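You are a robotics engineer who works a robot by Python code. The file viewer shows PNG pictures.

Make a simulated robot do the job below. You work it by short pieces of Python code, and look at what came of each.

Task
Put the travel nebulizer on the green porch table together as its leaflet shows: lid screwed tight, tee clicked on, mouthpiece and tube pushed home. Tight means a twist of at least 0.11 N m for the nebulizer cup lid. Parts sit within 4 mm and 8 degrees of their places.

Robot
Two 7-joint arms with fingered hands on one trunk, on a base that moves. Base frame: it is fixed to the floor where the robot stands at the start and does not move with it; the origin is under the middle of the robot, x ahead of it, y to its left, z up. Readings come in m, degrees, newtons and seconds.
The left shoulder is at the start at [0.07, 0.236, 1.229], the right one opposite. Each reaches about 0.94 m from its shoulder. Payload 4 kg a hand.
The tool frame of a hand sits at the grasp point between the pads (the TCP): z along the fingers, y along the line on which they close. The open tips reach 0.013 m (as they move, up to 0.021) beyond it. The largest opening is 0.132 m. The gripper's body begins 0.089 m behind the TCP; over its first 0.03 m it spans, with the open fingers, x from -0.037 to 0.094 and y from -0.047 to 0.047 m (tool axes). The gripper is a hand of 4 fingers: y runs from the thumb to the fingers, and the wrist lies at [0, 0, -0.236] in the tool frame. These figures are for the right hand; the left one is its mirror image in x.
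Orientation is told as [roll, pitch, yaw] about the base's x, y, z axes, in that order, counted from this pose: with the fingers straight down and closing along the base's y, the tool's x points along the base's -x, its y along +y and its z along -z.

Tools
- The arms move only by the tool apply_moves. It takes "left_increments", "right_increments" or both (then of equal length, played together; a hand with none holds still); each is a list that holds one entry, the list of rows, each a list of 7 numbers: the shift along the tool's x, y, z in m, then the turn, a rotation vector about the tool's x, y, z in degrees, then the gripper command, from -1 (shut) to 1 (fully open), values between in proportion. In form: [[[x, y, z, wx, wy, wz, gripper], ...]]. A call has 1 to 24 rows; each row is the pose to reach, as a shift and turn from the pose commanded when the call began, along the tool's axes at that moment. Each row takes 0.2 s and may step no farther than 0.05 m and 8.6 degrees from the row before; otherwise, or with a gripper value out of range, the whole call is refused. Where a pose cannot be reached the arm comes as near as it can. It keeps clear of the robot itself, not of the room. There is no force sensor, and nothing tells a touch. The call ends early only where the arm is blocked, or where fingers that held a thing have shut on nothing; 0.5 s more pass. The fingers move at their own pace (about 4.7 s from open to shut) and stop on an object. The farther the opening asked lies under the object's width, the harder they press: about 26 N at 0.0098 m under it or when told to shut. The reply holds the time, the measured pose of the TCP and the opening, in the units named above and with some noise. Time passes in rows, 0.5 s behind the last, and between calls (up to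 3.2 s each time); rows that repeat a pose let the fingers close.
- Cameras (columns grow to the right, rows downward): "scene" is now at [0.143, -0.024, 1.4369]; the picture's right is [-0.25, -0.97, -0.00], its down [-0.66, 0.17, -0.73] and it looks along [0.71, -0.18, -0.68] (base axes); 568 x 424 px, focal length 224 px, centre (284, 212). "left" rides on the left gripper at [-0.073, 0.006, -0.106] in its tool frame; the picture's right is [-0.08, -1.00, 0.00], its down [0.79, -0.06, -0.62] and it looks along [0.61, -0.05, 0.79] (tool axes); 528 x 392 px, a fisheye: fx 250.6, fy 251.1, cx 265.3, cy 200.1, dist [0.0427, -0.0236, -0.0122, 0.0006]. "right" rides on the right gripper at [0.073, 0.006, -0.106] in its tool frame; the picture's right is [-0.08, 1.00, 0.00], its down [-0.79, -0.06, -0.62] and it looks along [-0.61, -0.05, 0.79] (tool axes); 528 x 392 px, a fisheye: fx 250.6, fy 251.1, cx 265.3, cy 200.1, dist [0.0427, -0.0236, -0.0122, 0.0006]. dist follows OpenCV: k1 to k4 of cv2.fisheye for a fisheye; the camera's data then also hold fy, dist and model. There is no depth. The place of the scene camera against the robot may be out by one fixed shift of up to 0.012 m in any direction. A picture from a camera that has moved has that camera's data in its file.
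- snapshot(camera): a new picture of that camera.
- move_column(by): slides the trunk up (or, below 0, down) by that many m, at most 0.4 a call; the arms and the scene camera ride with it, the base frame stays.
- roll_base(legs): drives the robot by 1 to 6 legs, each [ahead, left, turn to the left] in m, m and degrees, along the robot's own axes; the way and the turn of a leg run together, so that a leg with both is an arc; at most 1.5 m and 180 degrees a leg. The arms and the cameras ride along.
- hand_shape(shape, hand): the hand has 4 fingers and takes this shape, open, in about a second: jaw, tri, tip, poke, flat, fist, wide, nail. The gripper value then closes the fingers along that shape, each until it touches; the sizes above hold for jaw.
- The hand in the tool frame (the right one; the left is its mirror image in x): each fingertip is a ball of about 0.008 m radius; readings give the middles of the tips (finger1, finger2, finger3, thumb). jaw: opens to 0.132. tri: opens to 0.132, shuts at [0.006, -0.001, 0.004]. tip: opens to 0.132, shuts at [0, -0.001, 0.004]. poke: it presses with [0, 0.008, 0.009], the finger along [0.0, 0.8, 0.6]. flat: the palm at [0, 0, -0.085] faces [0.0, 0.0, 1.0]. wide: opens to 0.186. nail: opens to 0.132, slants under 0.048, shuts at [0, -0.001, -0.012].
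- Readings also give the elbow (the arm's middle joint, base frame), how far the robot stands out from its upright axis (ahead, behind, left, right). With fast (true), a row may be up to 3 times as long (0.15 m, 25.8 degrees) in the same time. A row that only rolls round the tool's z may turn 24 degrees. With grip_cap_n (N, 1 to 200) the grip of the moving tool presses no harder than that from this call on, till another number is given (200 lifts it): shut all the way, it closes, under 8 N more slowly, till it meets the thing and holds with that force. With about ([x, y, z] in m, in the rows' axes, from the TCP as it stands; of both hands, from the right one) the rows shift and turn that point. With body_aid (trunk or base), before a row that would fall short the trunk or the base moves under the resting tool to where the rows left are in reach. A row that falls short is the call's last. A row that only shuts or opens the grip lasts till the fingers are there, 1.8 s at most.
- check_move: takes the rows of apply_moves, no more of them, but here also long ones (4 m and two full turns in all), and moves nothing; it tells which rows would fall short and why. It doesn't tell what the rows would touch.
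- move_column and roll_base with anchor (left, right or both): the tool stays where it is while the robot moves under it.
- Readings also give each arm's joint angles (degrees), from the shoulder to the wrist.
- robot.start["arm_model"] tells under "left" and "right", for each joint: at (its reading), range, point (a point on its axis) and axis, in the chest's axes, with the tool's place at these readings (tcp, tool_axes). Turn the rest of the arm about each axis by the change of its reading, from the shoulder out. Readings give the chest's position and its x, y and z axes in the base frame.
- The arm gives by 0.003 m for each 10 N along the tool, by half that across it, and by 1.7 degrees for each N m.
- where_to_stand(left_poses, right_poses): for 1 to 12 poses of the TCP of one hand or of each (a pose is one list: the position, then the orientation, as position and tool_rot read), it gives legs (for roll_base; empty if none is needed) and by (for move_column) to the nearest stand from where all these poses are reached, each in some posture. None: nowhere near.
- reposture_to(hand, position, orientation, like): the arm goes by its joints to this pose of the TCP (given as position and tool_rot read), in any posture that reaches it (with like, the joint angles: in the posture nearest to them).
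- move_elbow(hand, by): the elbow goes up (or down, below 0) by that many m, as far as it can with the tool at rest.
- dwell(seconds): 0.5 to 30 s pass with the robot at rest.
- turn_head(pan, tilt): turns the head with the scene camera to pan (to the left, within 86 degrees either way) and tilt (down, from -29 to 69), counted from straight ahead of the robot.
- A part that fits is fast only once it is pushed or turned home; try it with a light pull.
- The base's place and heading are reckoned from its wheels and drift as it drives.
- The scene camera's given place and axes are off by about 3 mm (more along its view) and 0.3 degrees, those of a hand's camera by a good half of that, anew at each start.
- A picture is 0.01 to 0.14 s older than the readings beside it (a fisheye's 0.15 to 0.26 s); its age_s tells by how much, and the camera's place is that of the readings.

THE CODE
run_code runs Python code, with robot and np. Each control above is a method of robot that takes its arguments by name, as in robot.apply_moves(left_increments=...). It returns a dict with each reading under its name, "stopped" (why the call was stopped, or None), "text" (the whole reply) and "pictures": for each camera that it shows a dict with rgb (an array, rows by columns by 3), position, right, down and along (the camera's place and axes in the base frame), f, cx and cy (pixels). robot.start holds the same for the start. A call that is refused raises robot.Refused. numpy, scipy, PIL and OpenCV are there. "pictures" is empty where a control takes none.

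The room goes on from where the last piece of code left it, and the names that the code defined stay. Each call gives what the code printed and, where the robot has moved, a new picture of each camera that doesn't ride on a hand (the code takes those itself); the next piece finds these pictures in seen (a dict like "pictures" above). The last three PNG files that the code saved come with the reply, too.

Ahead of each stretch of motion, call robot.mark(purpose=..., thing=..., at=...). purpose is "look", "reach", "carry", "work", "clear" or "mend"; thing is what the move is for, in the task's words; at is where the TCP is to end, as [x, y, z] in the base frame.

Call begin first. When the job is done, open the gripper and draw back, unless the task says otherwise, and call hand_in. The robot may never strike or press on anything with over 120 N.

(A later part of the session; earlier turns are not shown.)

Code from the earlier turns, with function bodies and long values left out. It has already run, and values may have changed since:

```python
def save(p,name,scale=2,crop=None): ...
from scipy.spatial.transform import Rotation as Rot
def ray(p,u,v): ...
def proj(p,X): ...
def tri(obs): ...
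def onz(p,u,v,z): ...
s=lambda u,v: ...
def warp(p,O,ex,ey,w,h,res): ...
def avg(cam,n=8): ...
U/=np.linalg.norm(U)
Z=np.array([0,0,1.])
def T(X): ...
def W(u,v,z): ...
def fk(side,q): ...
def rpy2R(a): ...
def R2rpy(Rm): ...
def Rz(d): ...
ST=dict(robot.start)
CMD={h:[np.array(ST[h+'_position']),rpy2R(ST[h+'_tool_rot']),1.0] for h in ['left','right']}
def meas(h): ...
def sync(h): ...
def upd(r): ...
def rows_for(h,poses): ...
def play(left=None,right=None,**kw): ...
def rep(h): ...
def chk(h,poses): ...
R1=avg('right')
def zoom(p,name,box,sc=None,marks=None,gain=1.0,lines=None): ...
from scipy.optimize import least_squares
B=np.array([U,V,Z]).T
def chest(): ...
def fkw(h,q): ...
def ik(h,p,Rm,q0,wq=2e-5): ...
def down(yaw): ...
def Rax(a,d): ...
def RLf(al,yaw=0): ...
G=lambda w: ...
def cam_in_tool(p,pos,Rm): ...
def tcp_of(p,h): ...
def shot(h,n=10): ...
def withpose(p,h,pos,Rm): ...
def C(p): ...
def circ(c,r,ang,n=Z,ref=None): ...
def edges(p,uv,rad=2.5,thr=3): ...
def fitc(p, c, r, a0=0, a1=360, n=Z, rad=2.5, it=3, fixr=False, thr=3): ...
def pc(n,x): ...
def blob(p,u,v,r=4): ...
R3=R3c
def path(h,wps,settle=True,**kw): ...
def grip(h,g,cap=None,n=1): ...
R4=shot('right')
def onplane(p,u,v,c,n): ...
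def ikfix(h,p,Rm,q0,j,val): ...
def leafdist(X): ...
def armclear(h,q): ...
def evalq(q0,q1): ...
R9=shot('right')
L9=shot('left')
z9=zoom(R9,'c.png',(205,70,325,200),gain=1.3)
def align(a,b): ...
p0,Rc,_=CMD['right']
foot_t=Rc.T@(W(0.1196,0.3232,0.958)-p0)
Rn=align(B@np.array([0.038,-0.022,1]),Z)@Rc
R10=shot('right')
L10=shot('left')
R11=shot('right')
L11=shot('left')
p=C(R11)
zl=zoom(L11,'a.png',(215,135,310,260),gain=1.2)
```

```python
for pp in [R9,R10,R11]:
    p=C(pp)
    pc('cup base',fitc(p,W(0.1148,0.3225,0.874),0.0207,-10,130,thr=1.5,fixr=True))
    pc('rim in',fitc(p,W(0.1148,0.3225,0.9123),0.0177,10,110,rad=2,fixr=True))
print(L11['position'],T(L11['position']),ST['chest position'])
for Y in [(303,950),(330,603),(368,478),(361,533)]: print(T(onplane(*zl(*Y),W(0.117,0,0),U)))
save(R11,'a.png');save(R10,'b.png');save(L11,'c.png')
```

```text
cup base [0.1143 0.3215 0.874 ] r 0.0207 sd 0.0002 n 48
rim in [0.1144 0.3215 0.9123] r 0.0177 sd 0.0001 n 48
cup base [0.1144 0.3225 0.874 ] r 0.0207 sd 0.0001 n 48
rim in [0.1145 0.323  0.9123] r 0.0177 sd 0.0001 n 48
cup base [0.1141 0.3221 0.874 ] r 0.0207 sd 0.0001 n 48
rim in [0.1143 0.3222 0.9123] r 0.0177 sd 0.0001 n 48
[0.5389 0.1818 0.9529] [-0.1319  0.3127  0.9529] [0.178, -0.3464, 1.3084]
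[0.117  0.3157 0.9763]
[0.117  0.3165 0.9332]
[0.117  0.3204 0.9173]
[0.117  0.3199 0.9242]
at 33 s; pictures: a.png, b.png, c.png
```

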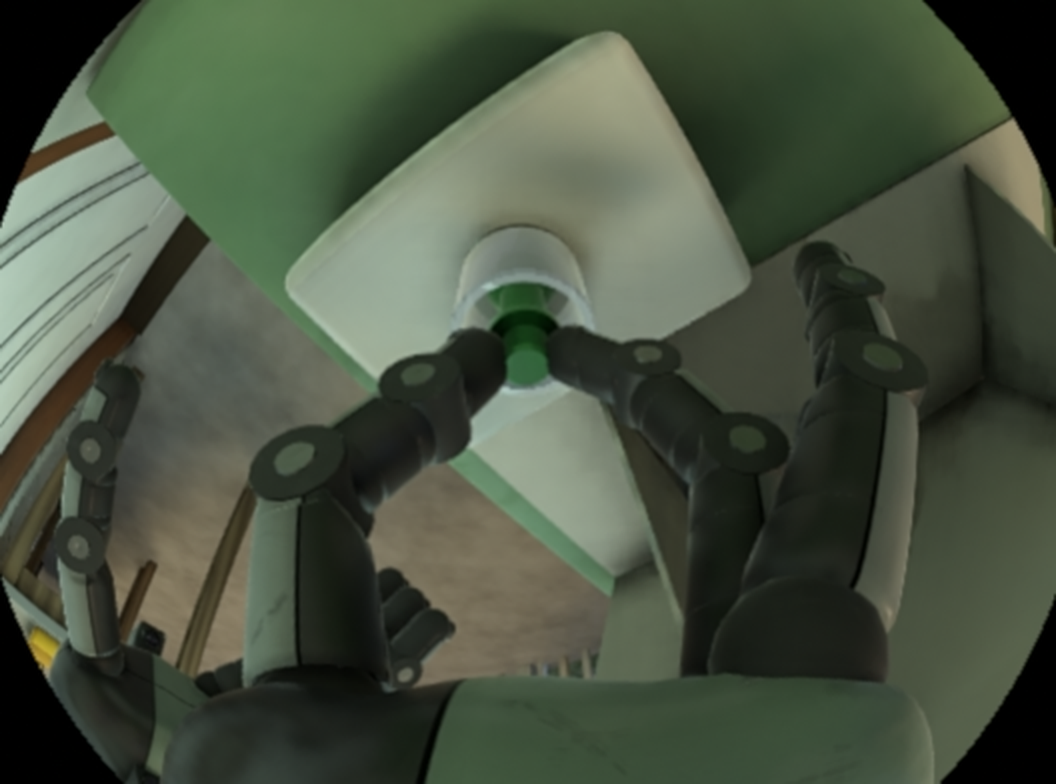

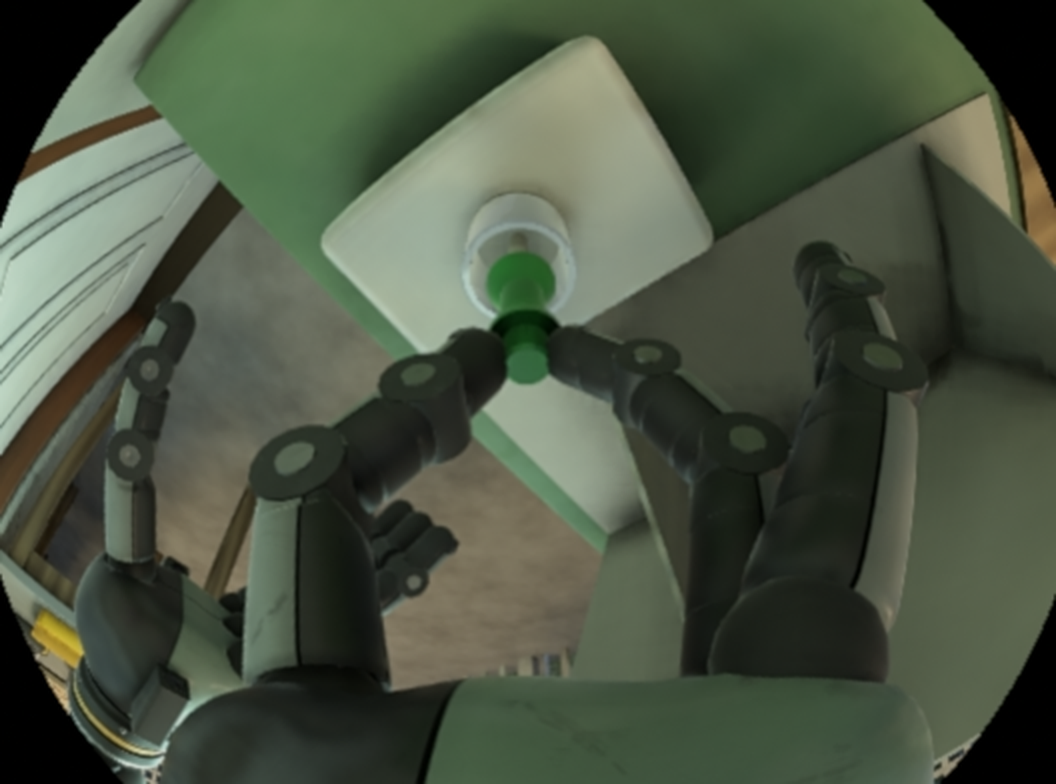

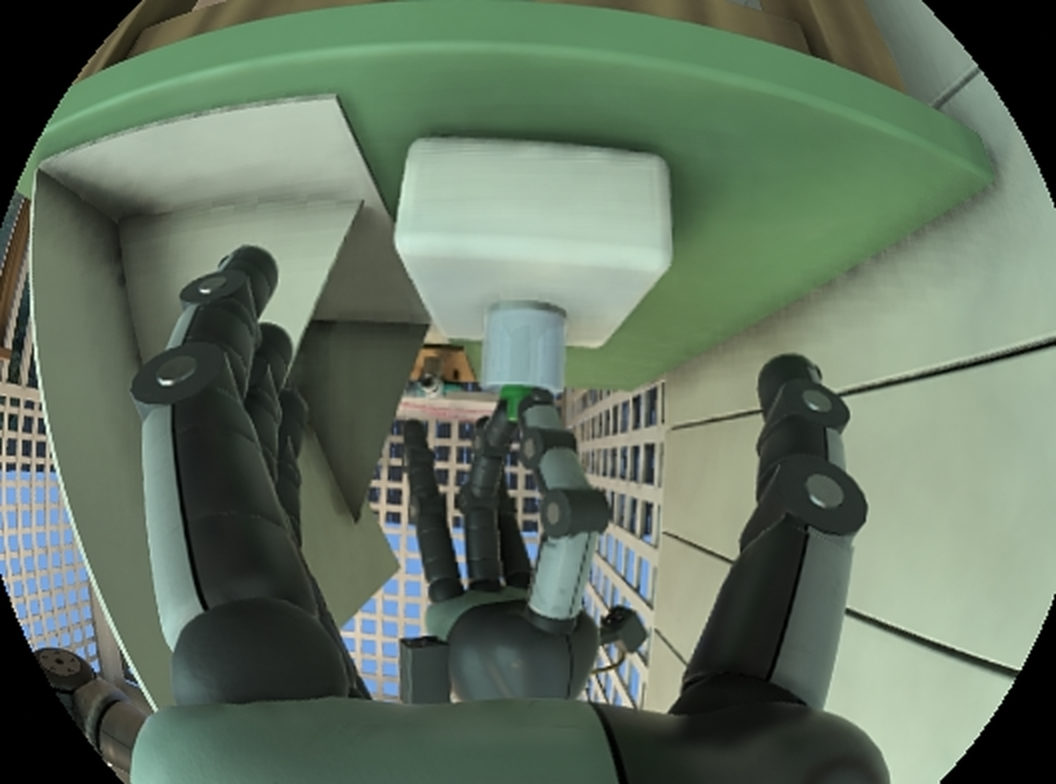

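```python
robot.mark(purpose='clear',thing='baffle',at=W(0.116,0.322,1.0).tolist())
grip('right',G(0.024))
play(right=path('right',[(W(0.1164,0.322,0.955),None,G(0.024)),(W(0.116,0.322,1.0),down(140),G(0.075))],step=0.025))
R12=shot('right');L12=shot('left');p=C(R12)
zl=zoom(L12,'a.png',(215,135,310,260),gain=1.2)
zr=zoom(R12,'b.png',(205,75,325,190),gain=1.3)
for z in [0.927,0.929]:pc('top',fitc(p,W(0.1144,0.3222,z),0.006))
pc('rim in',fitc(p,W(0.1148,0.3225,0.9123),0.0177,10,110,rad=2,fixr=True))
```

```text
right t 34.1 T [0.1182 0.321  0.9305] err mm [ 1.8 -0.7  1.4] rot err [-0.17 -0.13 -0.23] w 0.027 q [98.7, 2.3, -123.7, 62.0, -66.5, 22.6, -88.5] elbow [0.2772 0.112  1.3443]
[[0.0233, 0.1007, -0.011], [-0.0003, 0.0213, 0.0048], [-0.0242, 0.0984, -0.0089], [0.0002, -0.0187, 0.0014]]
right t 35.5 T [0.1149 0.3214 1.0006] err mm [-1.1 -0.6  0.6] rot err [ 0.1  -0.   -0.03] w 0.0739 q [104.5, 7.1, -117.3, 68.3, -71.0, 22.4, -78.5] elbow [0.3047 0.1112 1.3818]
right cmd [0.116 0.322 1.   ] cam-cmd [ 1.2  0.8 -2. ] [0.1  0.17 0.13] read-cmd [-1.1 -0.6  0.6]
left cmd [-0.005  0.321  0.93 ] cam-cmd [-0.3 -0.2 -0.9] [-0.02 -0.1   0.12] read-cmd [ 0.  -0.7 -0.1]
top [0.114 0.321 0.927] r 0.0062 sd 0.0004 n 41
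top [0.1145 0.3216 0.929 ] r 0.0061 sd 0.0003 n 41
rim in [0.1137 0.3214 0.9123] r 0.0177 sd 0.0002 n 46
at 36 s; pictures: scene, a.png, b.png
```

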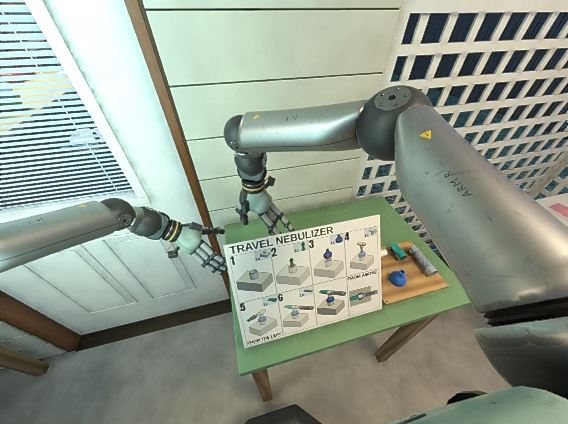

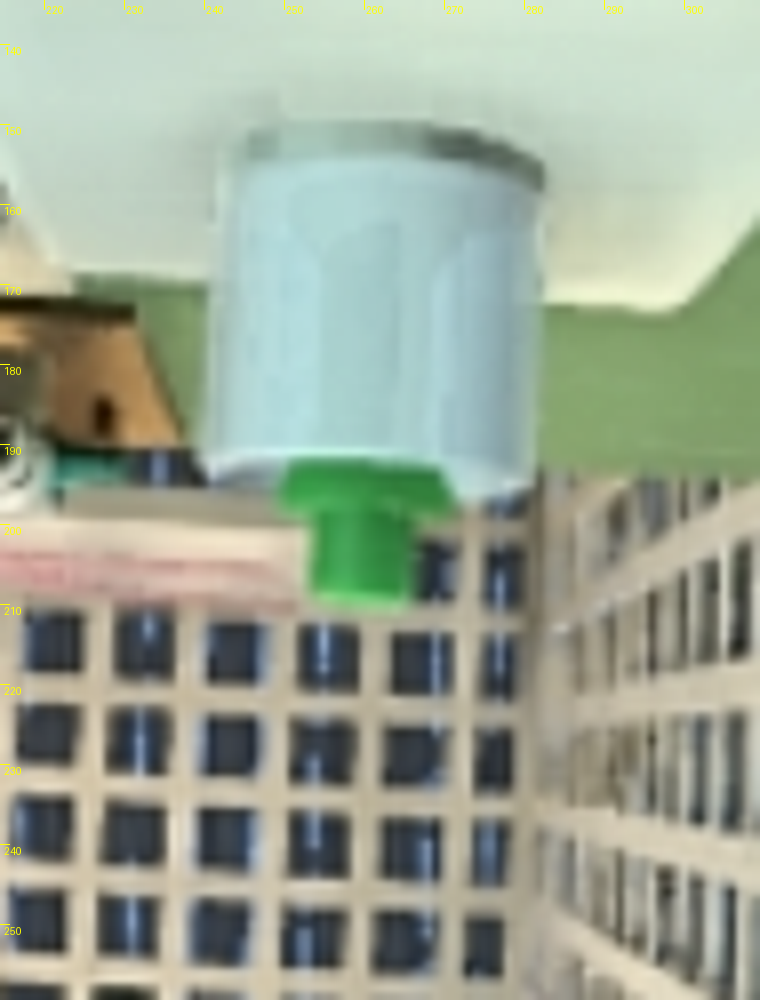

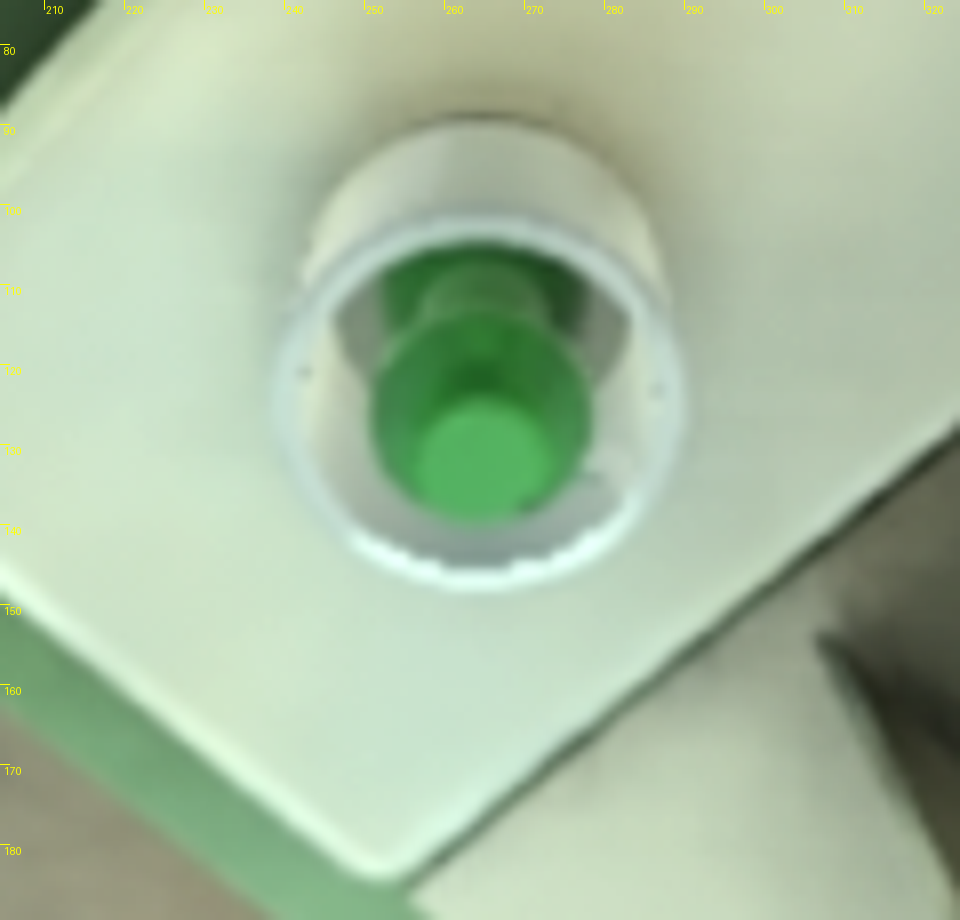

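```python
def fitline(p,A,Bp,z,rad=4):
    pts=np.array([W(*(np.array(A)+(np.array(Bp)-A)*s_),z) for s_ in np.linspace(0,1,25)])
    e=edges(p,proj(p,pts),rad,thr=5);X=np.array([T(onz(p,u,v,z))[:2] for u,v in e])
    k=0 if abs(A[0]-Bp[0])>abs(A[1]-Bp[1]) else 1
    s_=least_squares(lambda x:X[:,1-k]-x[0]-x[1]*(X[:,k]-X[:,k].mean()),[X[:,1-k].mean(),0],loss='soft_l1',f_scale=.0003)
    return 'mid %.4f val %.4f slope deg %.2f sd %.4f n %d'%(X[:,k].mean(),s_.x[0],np.degrees(s_.x[1]),s_.fun.std(),len(X))
for pp in [R9,R10,R12]:
    p=C(pp)
    print('back',fitline(p,(0.055,0.377),(0.175,0.377),0.868));print('right',fitline(p,(0.19,0.28),(0.19,0.365),0.87));print('left',fitline(p,(0.04,0.32),(0.04,0.365),0.87));print('front',fitline(p,(0.13,0.267),(0.18,0.267),0.871))
p=C(L12)
for q in [(198,118),(335.5,128),(204,78),(334,85),(270,70)]: print(T(onplane(p,*q,W(0.045,0,0),U)))
# finger joints (open hand)
a,b=tcp_of(R1,'right')
for q in [(117,240),(123,199)]: print('thumb',b.T@(onplane(R1,*q,a+b@[0.011,0,0],b[:,0])-a))
for q in [(439,177),(421,138)]: print('f1',b.T@(onplane(R1,*q,a+b@[0.033,0,0],b[:,0])-a))
LID=np.array([0.5376,0.1278])
prof=[(0.0245,0),(0.0245,0.016),(0.012,0.034),(0.009,0.038),(0.009,0.0505)]
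mk=np.vstack([circ(W(*LID,0.827+h),r,np.arange(0,360,10)) for r,h in prof])
zoom(C(R4),'a.png',(310,60,420,170),marks=mk,gain=1.5)
```

```text
back mid 0.1150 val 0.3784 slope deg 0.69 sd 0.0001 n 25
right mid 0.3225 val 0.1903 slope deg -0.71 sd 0.0001 n 25
left mid 0.3425 val 0.0397 slope deg -0.46 sd 0.0001 n 25
front mid 0.1550 val 0.2684 slope deg 0.69 sd 0.0001 n 25
back mid 0.1151 val 0.3788 slope deg 0.56 sd 0.0001 n 25
right mid 0.3225 val 0.1890 slope deg -0.62 sd 0.0001 n 25
left mid 0.3427 val 0.0419 slope deg -0.63 sd 0.0001 n 25
front mid 0.1550 val 0.2704 slope deg 0.52 sd 0.0001 n 25
back mid 0.1150 val 0.3776 slope deg 0.23 sd 0.0000 n 25
right mid 0.3225 val 0.1902 slope deg -0.28 sd 0.0001 n 25
left mid 0.3425 val 0.0396 slope deg -0.14 sd 0.0001 n 25
front mid 0.1550 val 0.2674 slope deg 0.15 sd 0.0001 n 25
[0.045  0.2682 0.8711]
[0.045  0.3758 0.871 ]
[0.045  0.2678 0.8338]
[0.045  0.3762 0.8305]
[0.045  0.3216 0.8227]
thumb [ 0.011  -0.0584 -0.0468]
thumb [ 0.011  -0.0689 -0.0194]
f1 [ 0.033   0.0568 -0.049 ]
f1 [ 0.033   0.0663 -0.0203]
at 36 s; pictures: a.png
```

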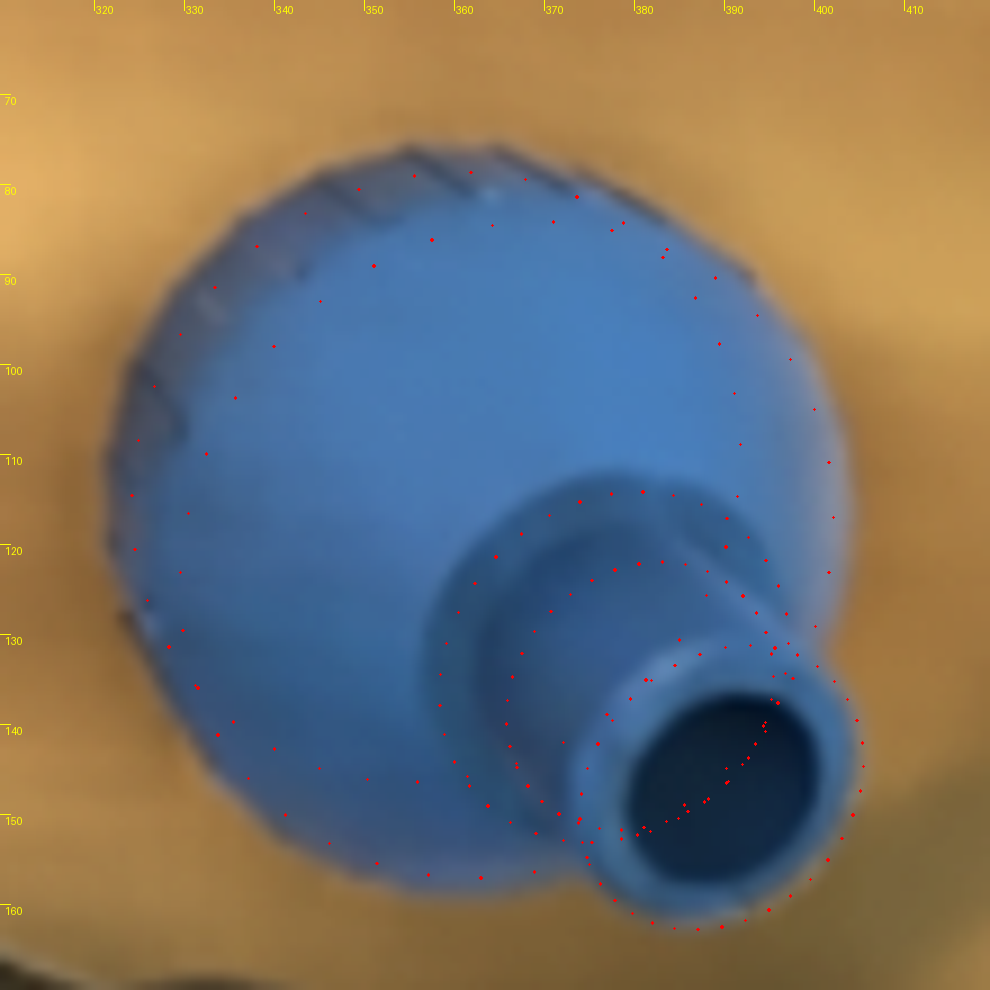

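```python
robot.mark(purpose='reach',thing='nebulizer cup lid (left hand: compressor base)',at=W(*LID,0.843).tolist())
upd(robot.hand_shape(shape='jaw',hand='right'));upd(robot.hand_shape(shape='tri',hand='left'));print(ST['left_fingertips'])
CMD['right'][2]=1;CMD['left'][2]=1
pr=path('right',[(W(0.46,0.34,1.0),down(135),G(0.075)),(W(0.565,0.27,0.99),down(135)),(W(0.545,0.135,0.95),down(135)),(W(*LID,0.905),down(135))],step=0.043)
pl=path('left',[(W(-0.005,0.322,0.885),RLf(68)),(W(0.024,0.322,0.868),RLf(70))],step=0.008,rstep=3)
chk('right',pr);chk('left',pl)
play(right=pr,left=pl)
R13=shot('right');L13=shot('left');save(R13,'a.png');save(L13,'b.png');print(R13['tips'])
pc('lid hole',fitc(C(R13),W(*LID,0.8775),0.006,rad=5))
```

```text
[[-0.0231, 0.0736, 0.005], [0.0004, 0.0734, 0.0048], [0.0233, 0.1004, -0.0107], [0.0, -0.0752, 0.0031]]
every row is in reach
right fingertips at the last pose, as now bent (base frame): [[0.829, -0.533, 0.9], [0.807, -0.529, 0.9], [0.784, -0.527, 0.9], [0.823, -0.381, 0.901]]
every row is in reach
left fingertips at the last pose, as now bent (base frame): [[0.583, 0.021, 0.844], [0.588, 0.015, 0.866], [0.562, 0.004, 0.893], [0.703, 0.111, 0.866]]
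left t 42.1 T [0.0243 0.3198 0.8671] err mm [ 0.3 -2.2 -0.9] rot err [-0.04  0.05 -0.22] w 0.1319 q [63.7, 27.9, -102.4, 53.4, -10.4, 54.0, -40.3] elbow [-0.3165  0.0501  1.1631]
right t 42.1 T [0.5386 0.1264 0.9061] err mm [ 1.  -1.4  1.1] rot err [ 0.18 -0.22 -0.03] w 0.0752 q [104.7, 76.7, -124.3, 103.1, -69.6, -1.4, -110.0] elbow [ 0.6247 -0.127   1.3189]
right cmd [0.5376 0.1278 0.905 ] cam-cmd [ 2.1 -0.1  1. ] [ 0.15 -0.02  0.11] read-cmd [ 1.  -1.4  1.1]
left cmd [0.024 0.322 0.868] cam-cmd [ 0.7 -1.5 -1.7] [-0.12  0.11 -0.14] read-cmd [ 0.3 -2.2 -0.9]
[[ 0.0226  0.0462  0.0049]
 [ 0.0009  0.0442  0.005 ]
 [-0.0225  0.0449  0.0049]
 [ 0.0009 -0.0468  0.004 ]]
lid hole [0.5386 0.1273 0.8775] r 0.0060 sd 0.0001 n 48
at 42 s; pictures: scene, a.png, b.png
```

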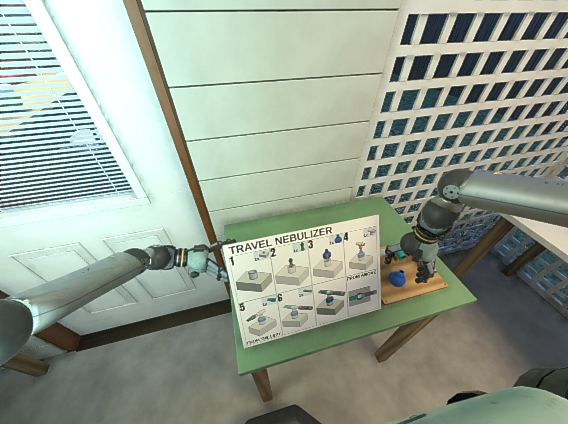

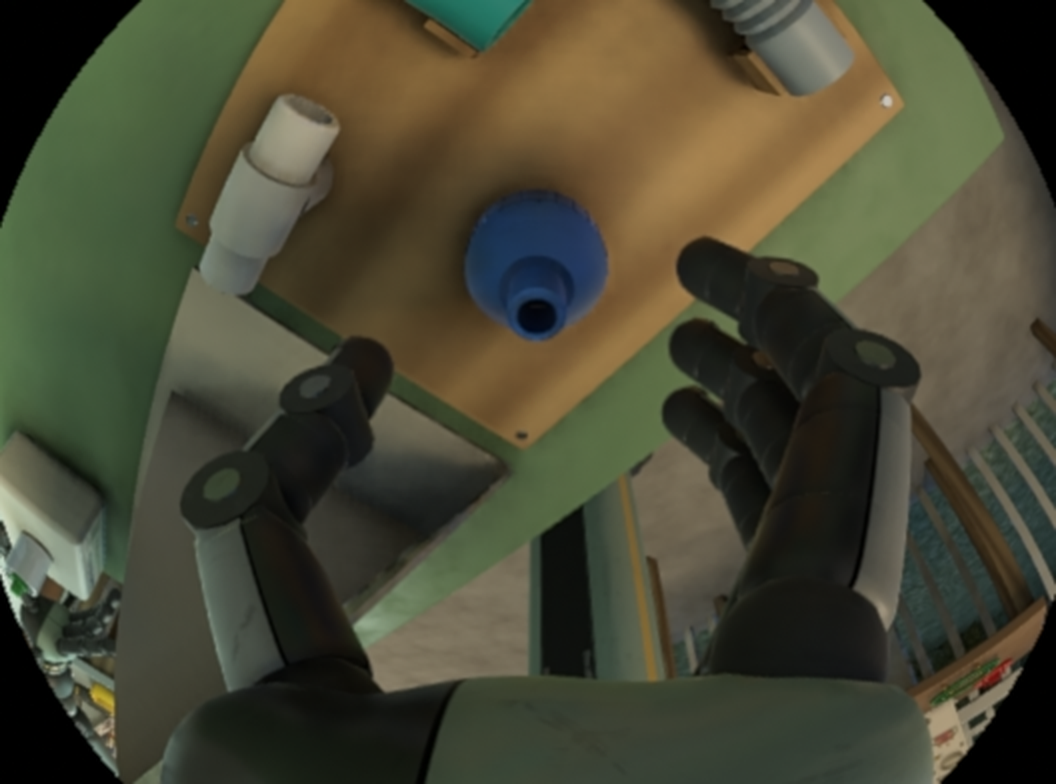

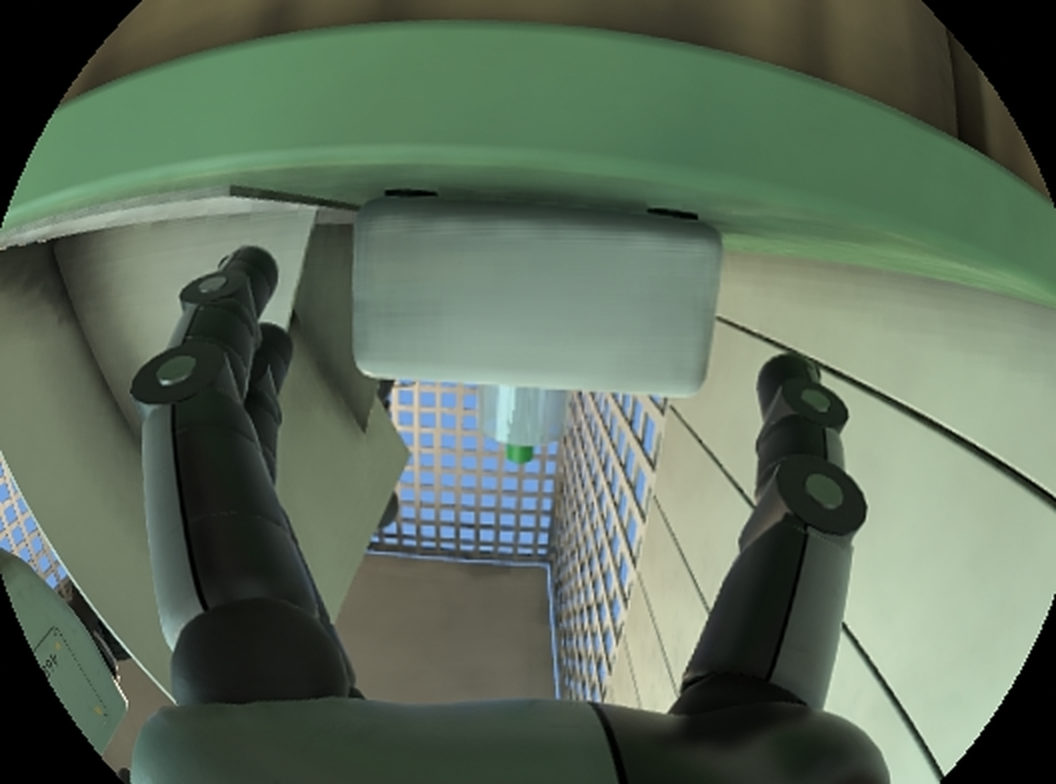

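```python
p=C(L13)
for u0 in [0.042,0.046]:
    for nm,pts in [('l',[W(u0,0.267,z) for z in np.linspace(.835,.865,12)]),('r',[W(u0,0.377,z) for z in np.linspace(.835,.865,12)]),('top',[W(u0,v,0.875) for v in np.linspace(.28,.3,12)])]:
        e=edges(p,proj(p,np.array(pts)),5);print(u0,nm,np.median([T(onplane(p,*q,W(u0,0,0),U)) for q in e],0))
pc('lid base',fitc(C(R13),W(*LID,0.827),0.026,-20,110,rad=4))
X,e=tri([(C(R13),*blob(R13,443,50,5)),(C(R3),*blob(R3,141,54.5,6))]);print(T(X),e)
X,e=tri([(C(R13),*blob(R13,260,218,4)),(C(R3),*blob(R3,437,41,6))]);print(T(X),e)
zt=zoom(R13,'a.png',(85,35,185,160),gain=1.6)
```

```text
0.042 l [0.042  0.2688 0.85  ]
0.042 r [0.042  0.3765 0.85  ]
0.042 top [0.042  0.2917 0.8776]
0.046 l [0.046  0.2675 0.85  ]
0.046 r [0.046  0.3781 0.85  ]
0.046 top [0.046  0.2899 0.8774]
lid base [0.5396 0.128  0.827 ] r 0.0251 sd 0.0002 n 48
[0.6886 0.0726 0.8264] [0.0004, 0.0004]
[0.4622 0.0698 0.8276] [0.0002, 0.0002]
at 42 s; pictures: a.png
```

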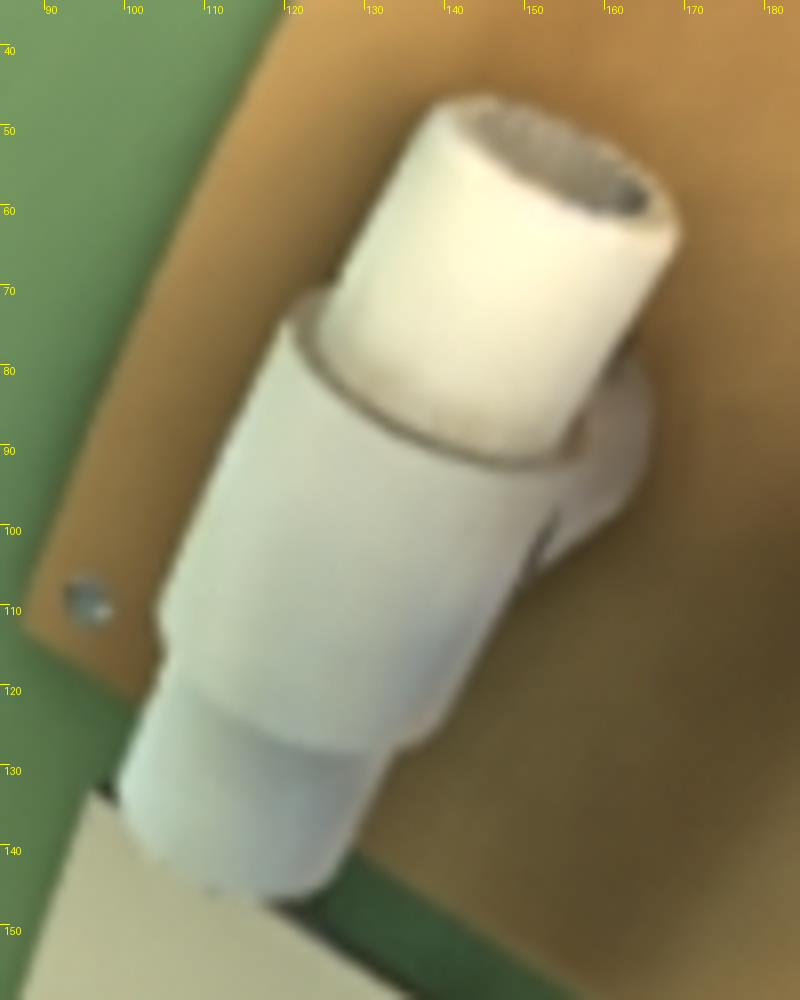

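```python
play(right=path('right',[(W(0.5398,0.1265,0.843),down(135),G(0.066))],step=0.014),left=path('left',[(W(0.056,0.3217,0.862),RLf(70),G(0.126))],step=0.008))
R14=shot('right');L14=shot('left')
x=pc('lid hole',fitc(C(R14),W(*LID,0.8775),0.006,rad=5))
print(CMD['right'][1].T@(x[0]-CMD['right'][0]))
grip('left',-1,30)
L15=shot('left')
save(R14,'a.png');save(L14,'b.png');save(L15,'c.png')
```

```text
left t 43.8 T [0.0548 0.3197 0.8621] err mm [-1.2 -2.   0.1] rot err [-0.04  0.05 -0.12] w 0.1271 q [63.1, 24.8, -101.8, 52.6, -10.4, 51.8, -39.8] elbow [-0.2999  0.0564  1.1529]
right t 43.8 T [0.5395 0.1271 0.8424] err mm [-0.3  0.6 -0.6] rot err [-0.1   0.01  0.17] w 0.0661 q [94.0, 73.6, -123.5, 98.1, -60.3, -3.0, -111.7] elbow [ 0.6176 -0.1078  1.301 ]
right cmd [0.5398 0.1265 0.843 ] cam-cmd [ 1.  -0.3 -1.3] [-0.02  0.03  0.18] read-cmd [-0.3  0.6 -0.6]
left cmd [0.056  0.3217 0.862 ] cam-cmd [ 0.8 -1.3  0.1] [-0.06  0.12 -0.11] read-cmd [-1.2 -2.   0.1]
lid hole [0.538  0.1261 0.8775] r 0.0062 sd 0.0001 n 48
[-0.0015 -0.001  -0.0345]
left t 45.7 T [0.056  0.3226 0.8618] err mm [ 0.   0.9 -0.2] rot err [-0.12  0.3  -0.18] w 0.1044 q [63.2, 24.6, -101.8, 52.2, -10.5, 52.1, -39.7] elbow [-0.2958  0.0571  1.1531]
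[[-0.0228, 0.0601, 0.0047], [0.0, 0.0597, 0.0049], [0.0232, 0.0891, -0.0013], [0.0003, -0.0613, 0.0042]]
left cmd [0.056  0.3217 0.862 ] cam-cmd [-0.1 -0.1 -1. ] [-0.33  0.18 -0.24] read-cmd [ 0.   0.9 -0.2]
at 46 s; pictures: scene, a.png, b.png, c.png
```

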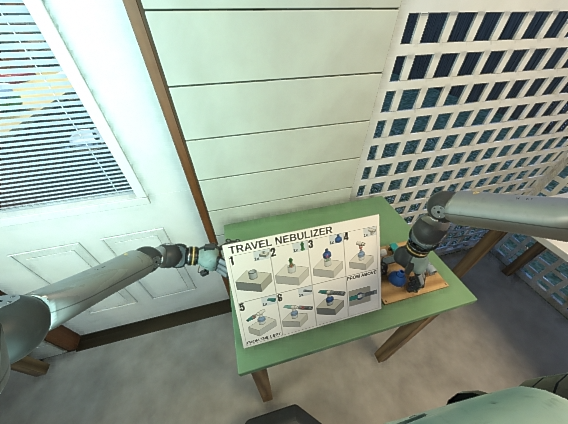

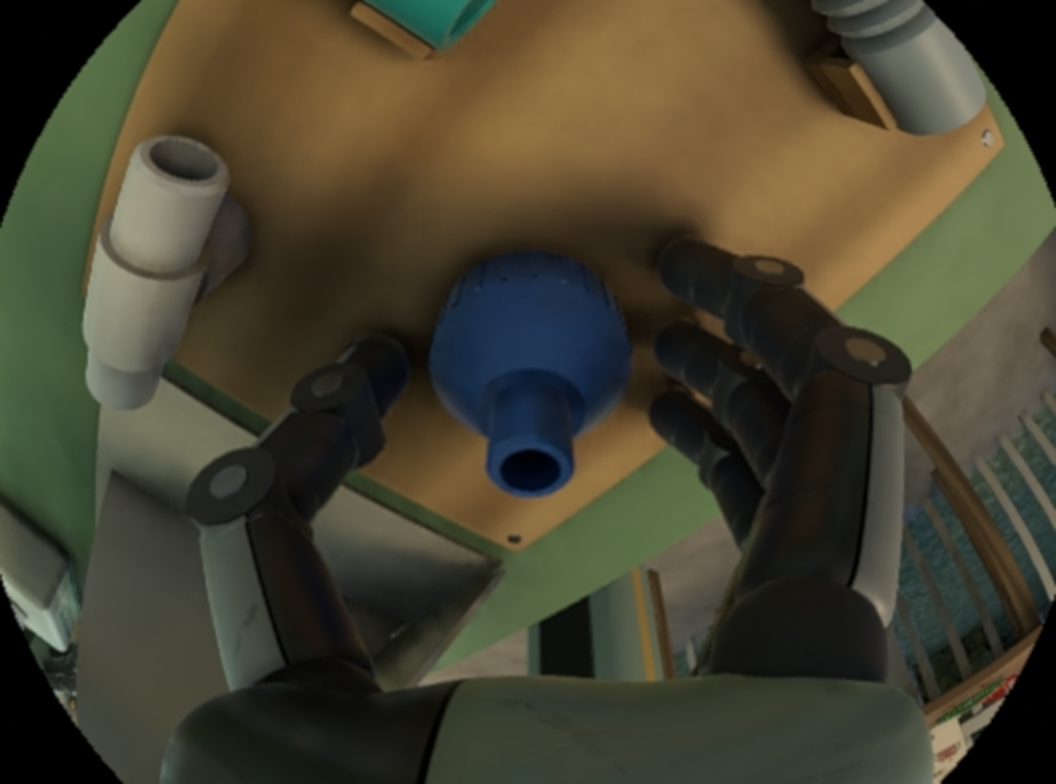

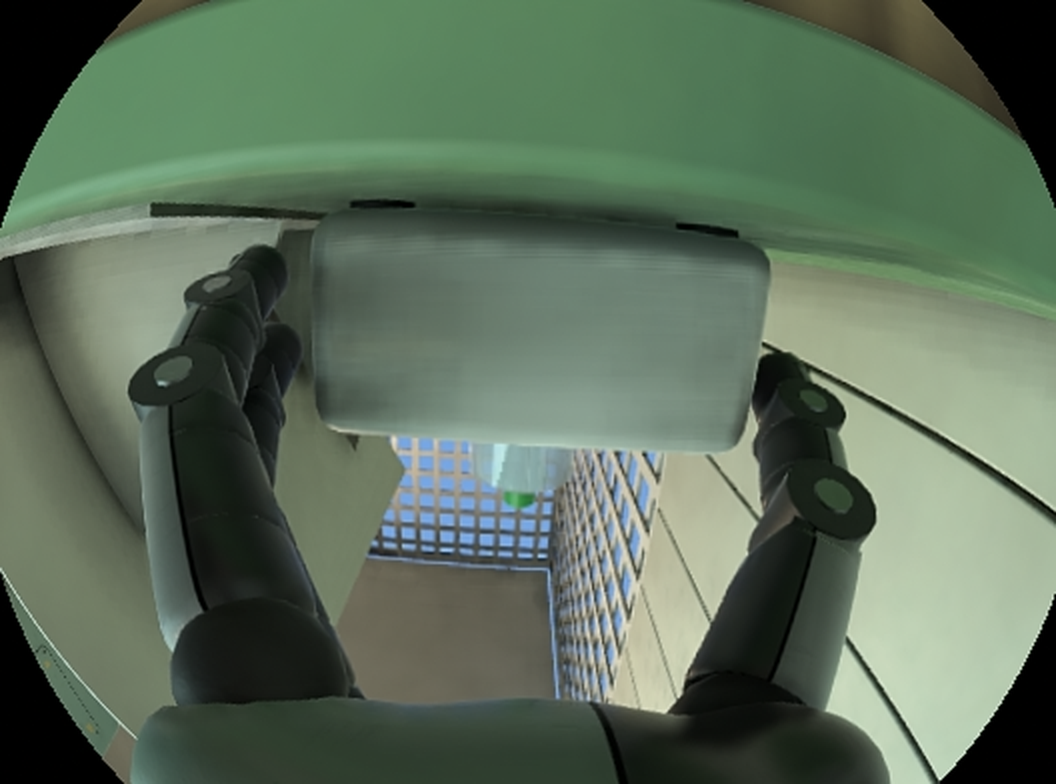

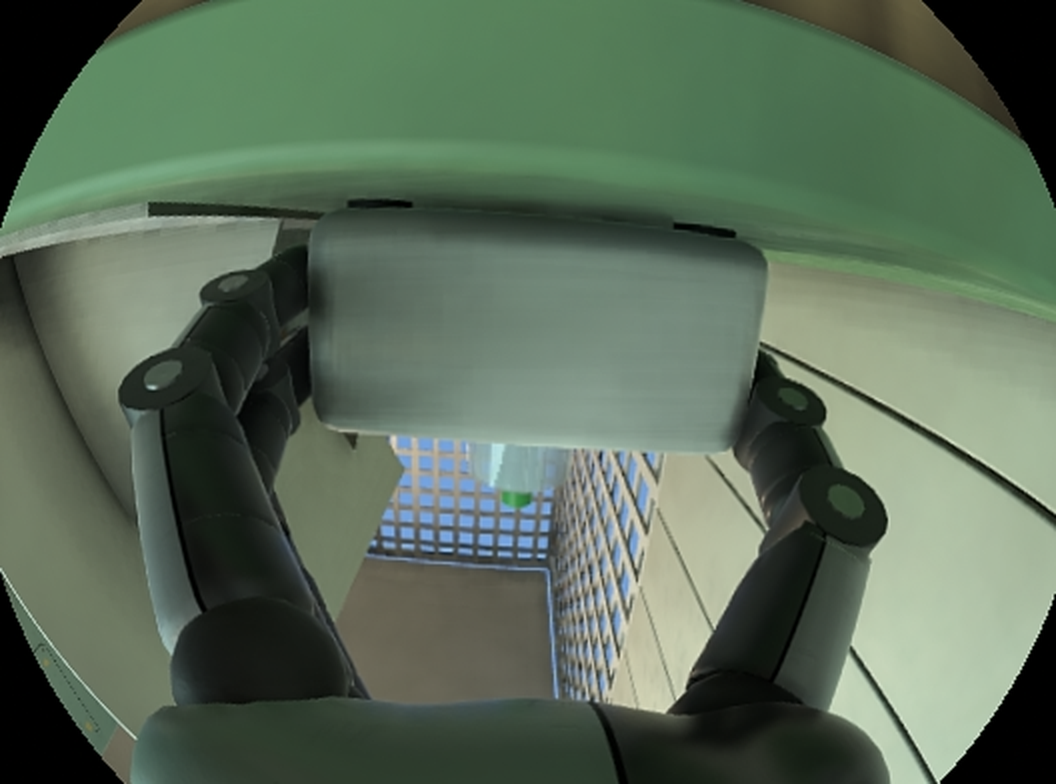

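```python
pc('lid base',fitc(C(R14),W(*LID,0.827),0.026,-10,100,rad=4))
grip('right',-1,12)
R15=shot('right');zoom(R15,'a.png',(170,100,380,270),gain=1.8)
robot.mark(purpose='carry',thing='nebulizer cup lid',at=W(0.1145,0.322,0.92).tolist())
play(right=path('right',[(W(0.542,0.128,0.91),None)],step=0.025))
R16=shot('right');z16=zoom(R16,'b.png',(170,100,380,270),gain=1.8);print(R16['tips'])
def intool(p,h='right'): return withpose(p,h,np.zeros(3),np.eye(3))
for pp in [R14,R15,R16]:
    p=intool(pp)
    print(fitc(p,[-0.001,-0.001,-0.0355],0.006,rad=6),fitc(p,[0,-0.001,0.015],0.0258,0,100,rad=4,fixr=True))
```

```text
lid base [0.5396 0.1274 0.827 ] r 0.0256 sd 0.0001 n 47
right t 48.2 T [0.5386 0.1267 0.8427] err mm [-1.2  0.2 -0.3] rot err [-0.1   0.01  0.17] w 0.0388 q [94.0, 73.5, -123.5, 98.1, -60.3, -3.0, -111.6] elbow [ 0.6176 -0.1078  1.301 ]
[[0.0228, 0.0215, 0.0044], [-0.0007, 0.0309, 0.0052], [-0.0225, 0.0214, 0.0055], [0.0003, -0.0317, 0.0032]]
right cmd [0.5398 0.1265 0.843 ] cam-cmd [ 2.5  1.1 -2.5] [-0.01 -0.06  0.04] read-cmd [-1.2  0.2 -0.3]
right t 49.7 T [0.5412 0.1292 0.9091] err mm [-0.8  1.2 -0.9] rot err [-0.1   0.01  0.17] w 0.0388 q [101.2, 77.5, -118.7, 102.4, -72.0, -1.6, -111.0] elbow [ 0.6217 -0.1308  1.3126]
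right cmd [0.542 0.128 0.91 ] cam-cmd [ 0.8  0.2 -1. ] [0.02 0.05 0.06] read-cmd [-0.8  1.2 -0.9]
[[ 0.0228  0.0215  0.0044]
 [-0.0007  0.0309  0.0052]
 [-0.0225  0.0214  0.0055]
 [ 0.0003 -0.0317  0.0032]]
(array([-0.0013, -0.0002, -0.0355]), np.float64(0.0070099113746704255), np.float64(0.00027971522095810103), 35) (array([ 0.0007, -0.0008,  0.015 ]), 0.0258, np.float64(0.00011879891066301476), 47)
(array([-0.0025, -0.0007, -0.0355]), np.float64(0.007038784759278483), np.float64(0.00029563953004136756), 37) (array([ 0.0003, -0.0012,  0.015 ]), 0.0258, np.float64(0.00016045609164669317), 44)
(array([-0.0015, -0.001 , -0.0355]), np.float64(0.006128665520093169), np.float64(7.356948240957842e-05), 48) (array([ 0.0002, -0.0015,  0.015 ]), 0.0258, np.float64(0.00012269771969490725), 45)
at 50 s; pictures: scene, a.png, b.png
```

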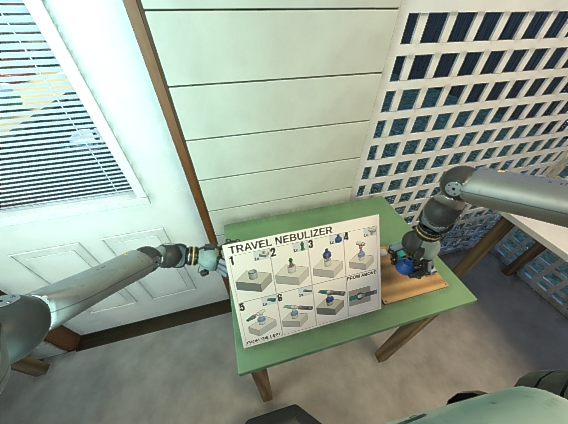

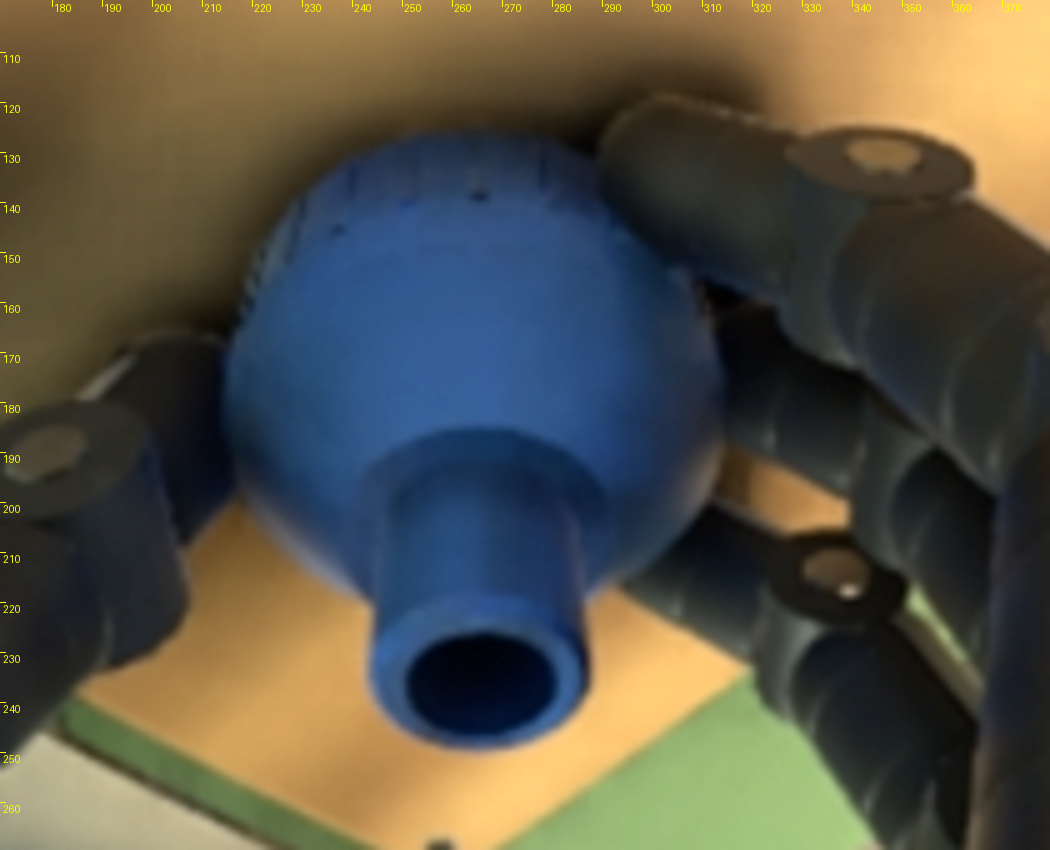

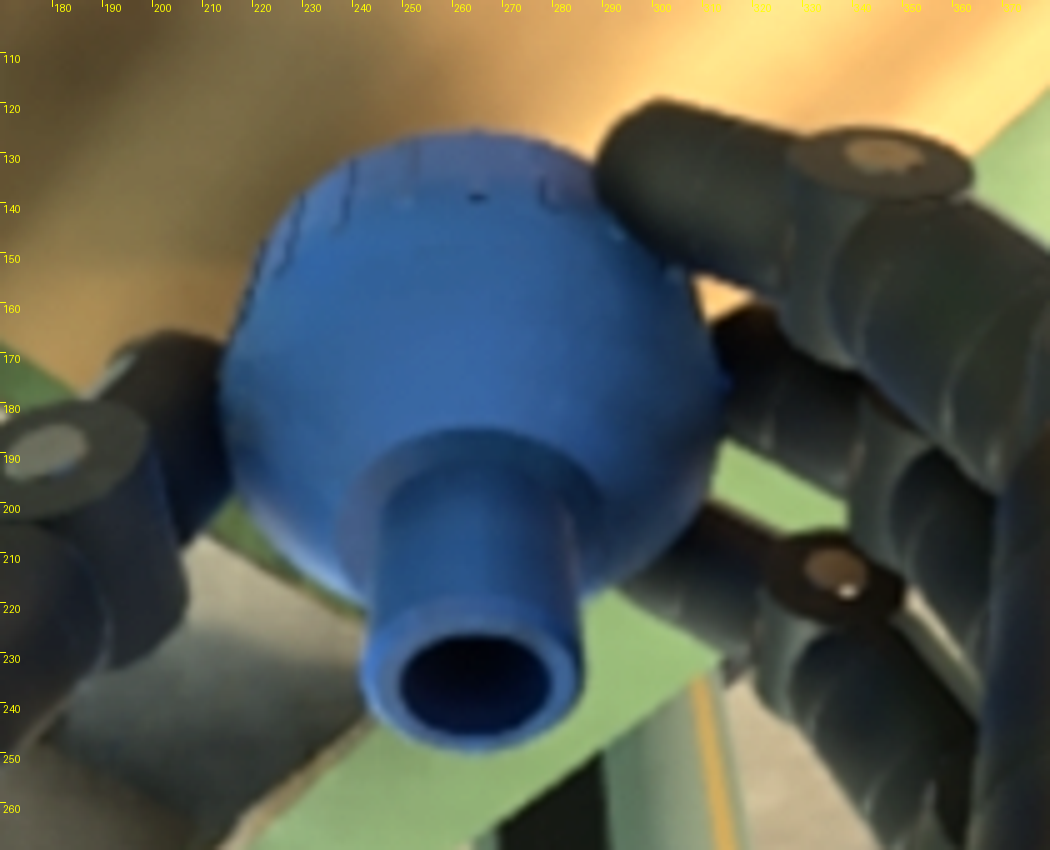

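```python
CUP=np.array([0.1149,0.322])
pr=path('right',[(W(0.55,0.15,0.95),down(135)),(W(0.565,0.27,0.98),down(135)),(W(0.46,0.34,0.99),down(140)),(W(0.16,0.322,0.985),down(215)),(W(*CUP,0.975),down(222)),(W(*CUP,0.955),down(222))],step=0.043,rstep=8.3)
chk('right',pr)
play(right=pr)
R17=shot('right');L17=shot('left');save(R17,'a.png');zl=zoom(L17,'b.png',(190,205,330,355),gain=1.2);zoom(R17,'c.png',(200,85,330,185),gain=1.3)
p=C(R17)
pc('cup base',fitc(p,W(*CUP,0.874),0.0207,70,200,thr=1.5,fixr=True))
pc('lid base',fitc(p,W(*CUP,0.94),0.0258,115,190,fixr=True))
```

```text
every row is in reach
right fingertips at the last pose, as now bent (base frame): [[0.725, 0.015, 0.95], [0.731, -0.01, 0.95], [0.718, -0.031, 0.95], [0.669, 0.001, 0.952]]
right t 54.7 T [0.1152 0.3223 0.9541] err mm [ 0.3  0.3 -0.9] rot err [0.02 0.1  0.17] w 0.0388 q [101.8, 5.6, -121.9, 67.6, -65.2, 22.0, -158.5] elbow [0.2958 0.1077 1.3645]
right cmd [0.1149 0.322  0.955 ] cam-cmd [ 1.5  0.9 -0.9] [-0.1   0.15  0.13] read-cmd [ 0.3  0.3 -0.9]
left cmd [0.056  0.3217 0.862 ] cam-cmd [-1.3 -0.3 -1.1] [-0.38 -0.07 -0.38] read-cmd [ 0.1  0.5 -0.3]
cup base [0.1154 0.3209 0.874 ] r 0.0207 sd 0.0005 n 39
lid base [0.1138 0.3212 0.94  ] r 0.0258 sd 0.0002 n 48
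at 55 s; pictures: scene, a.png, b.png, c.png
```

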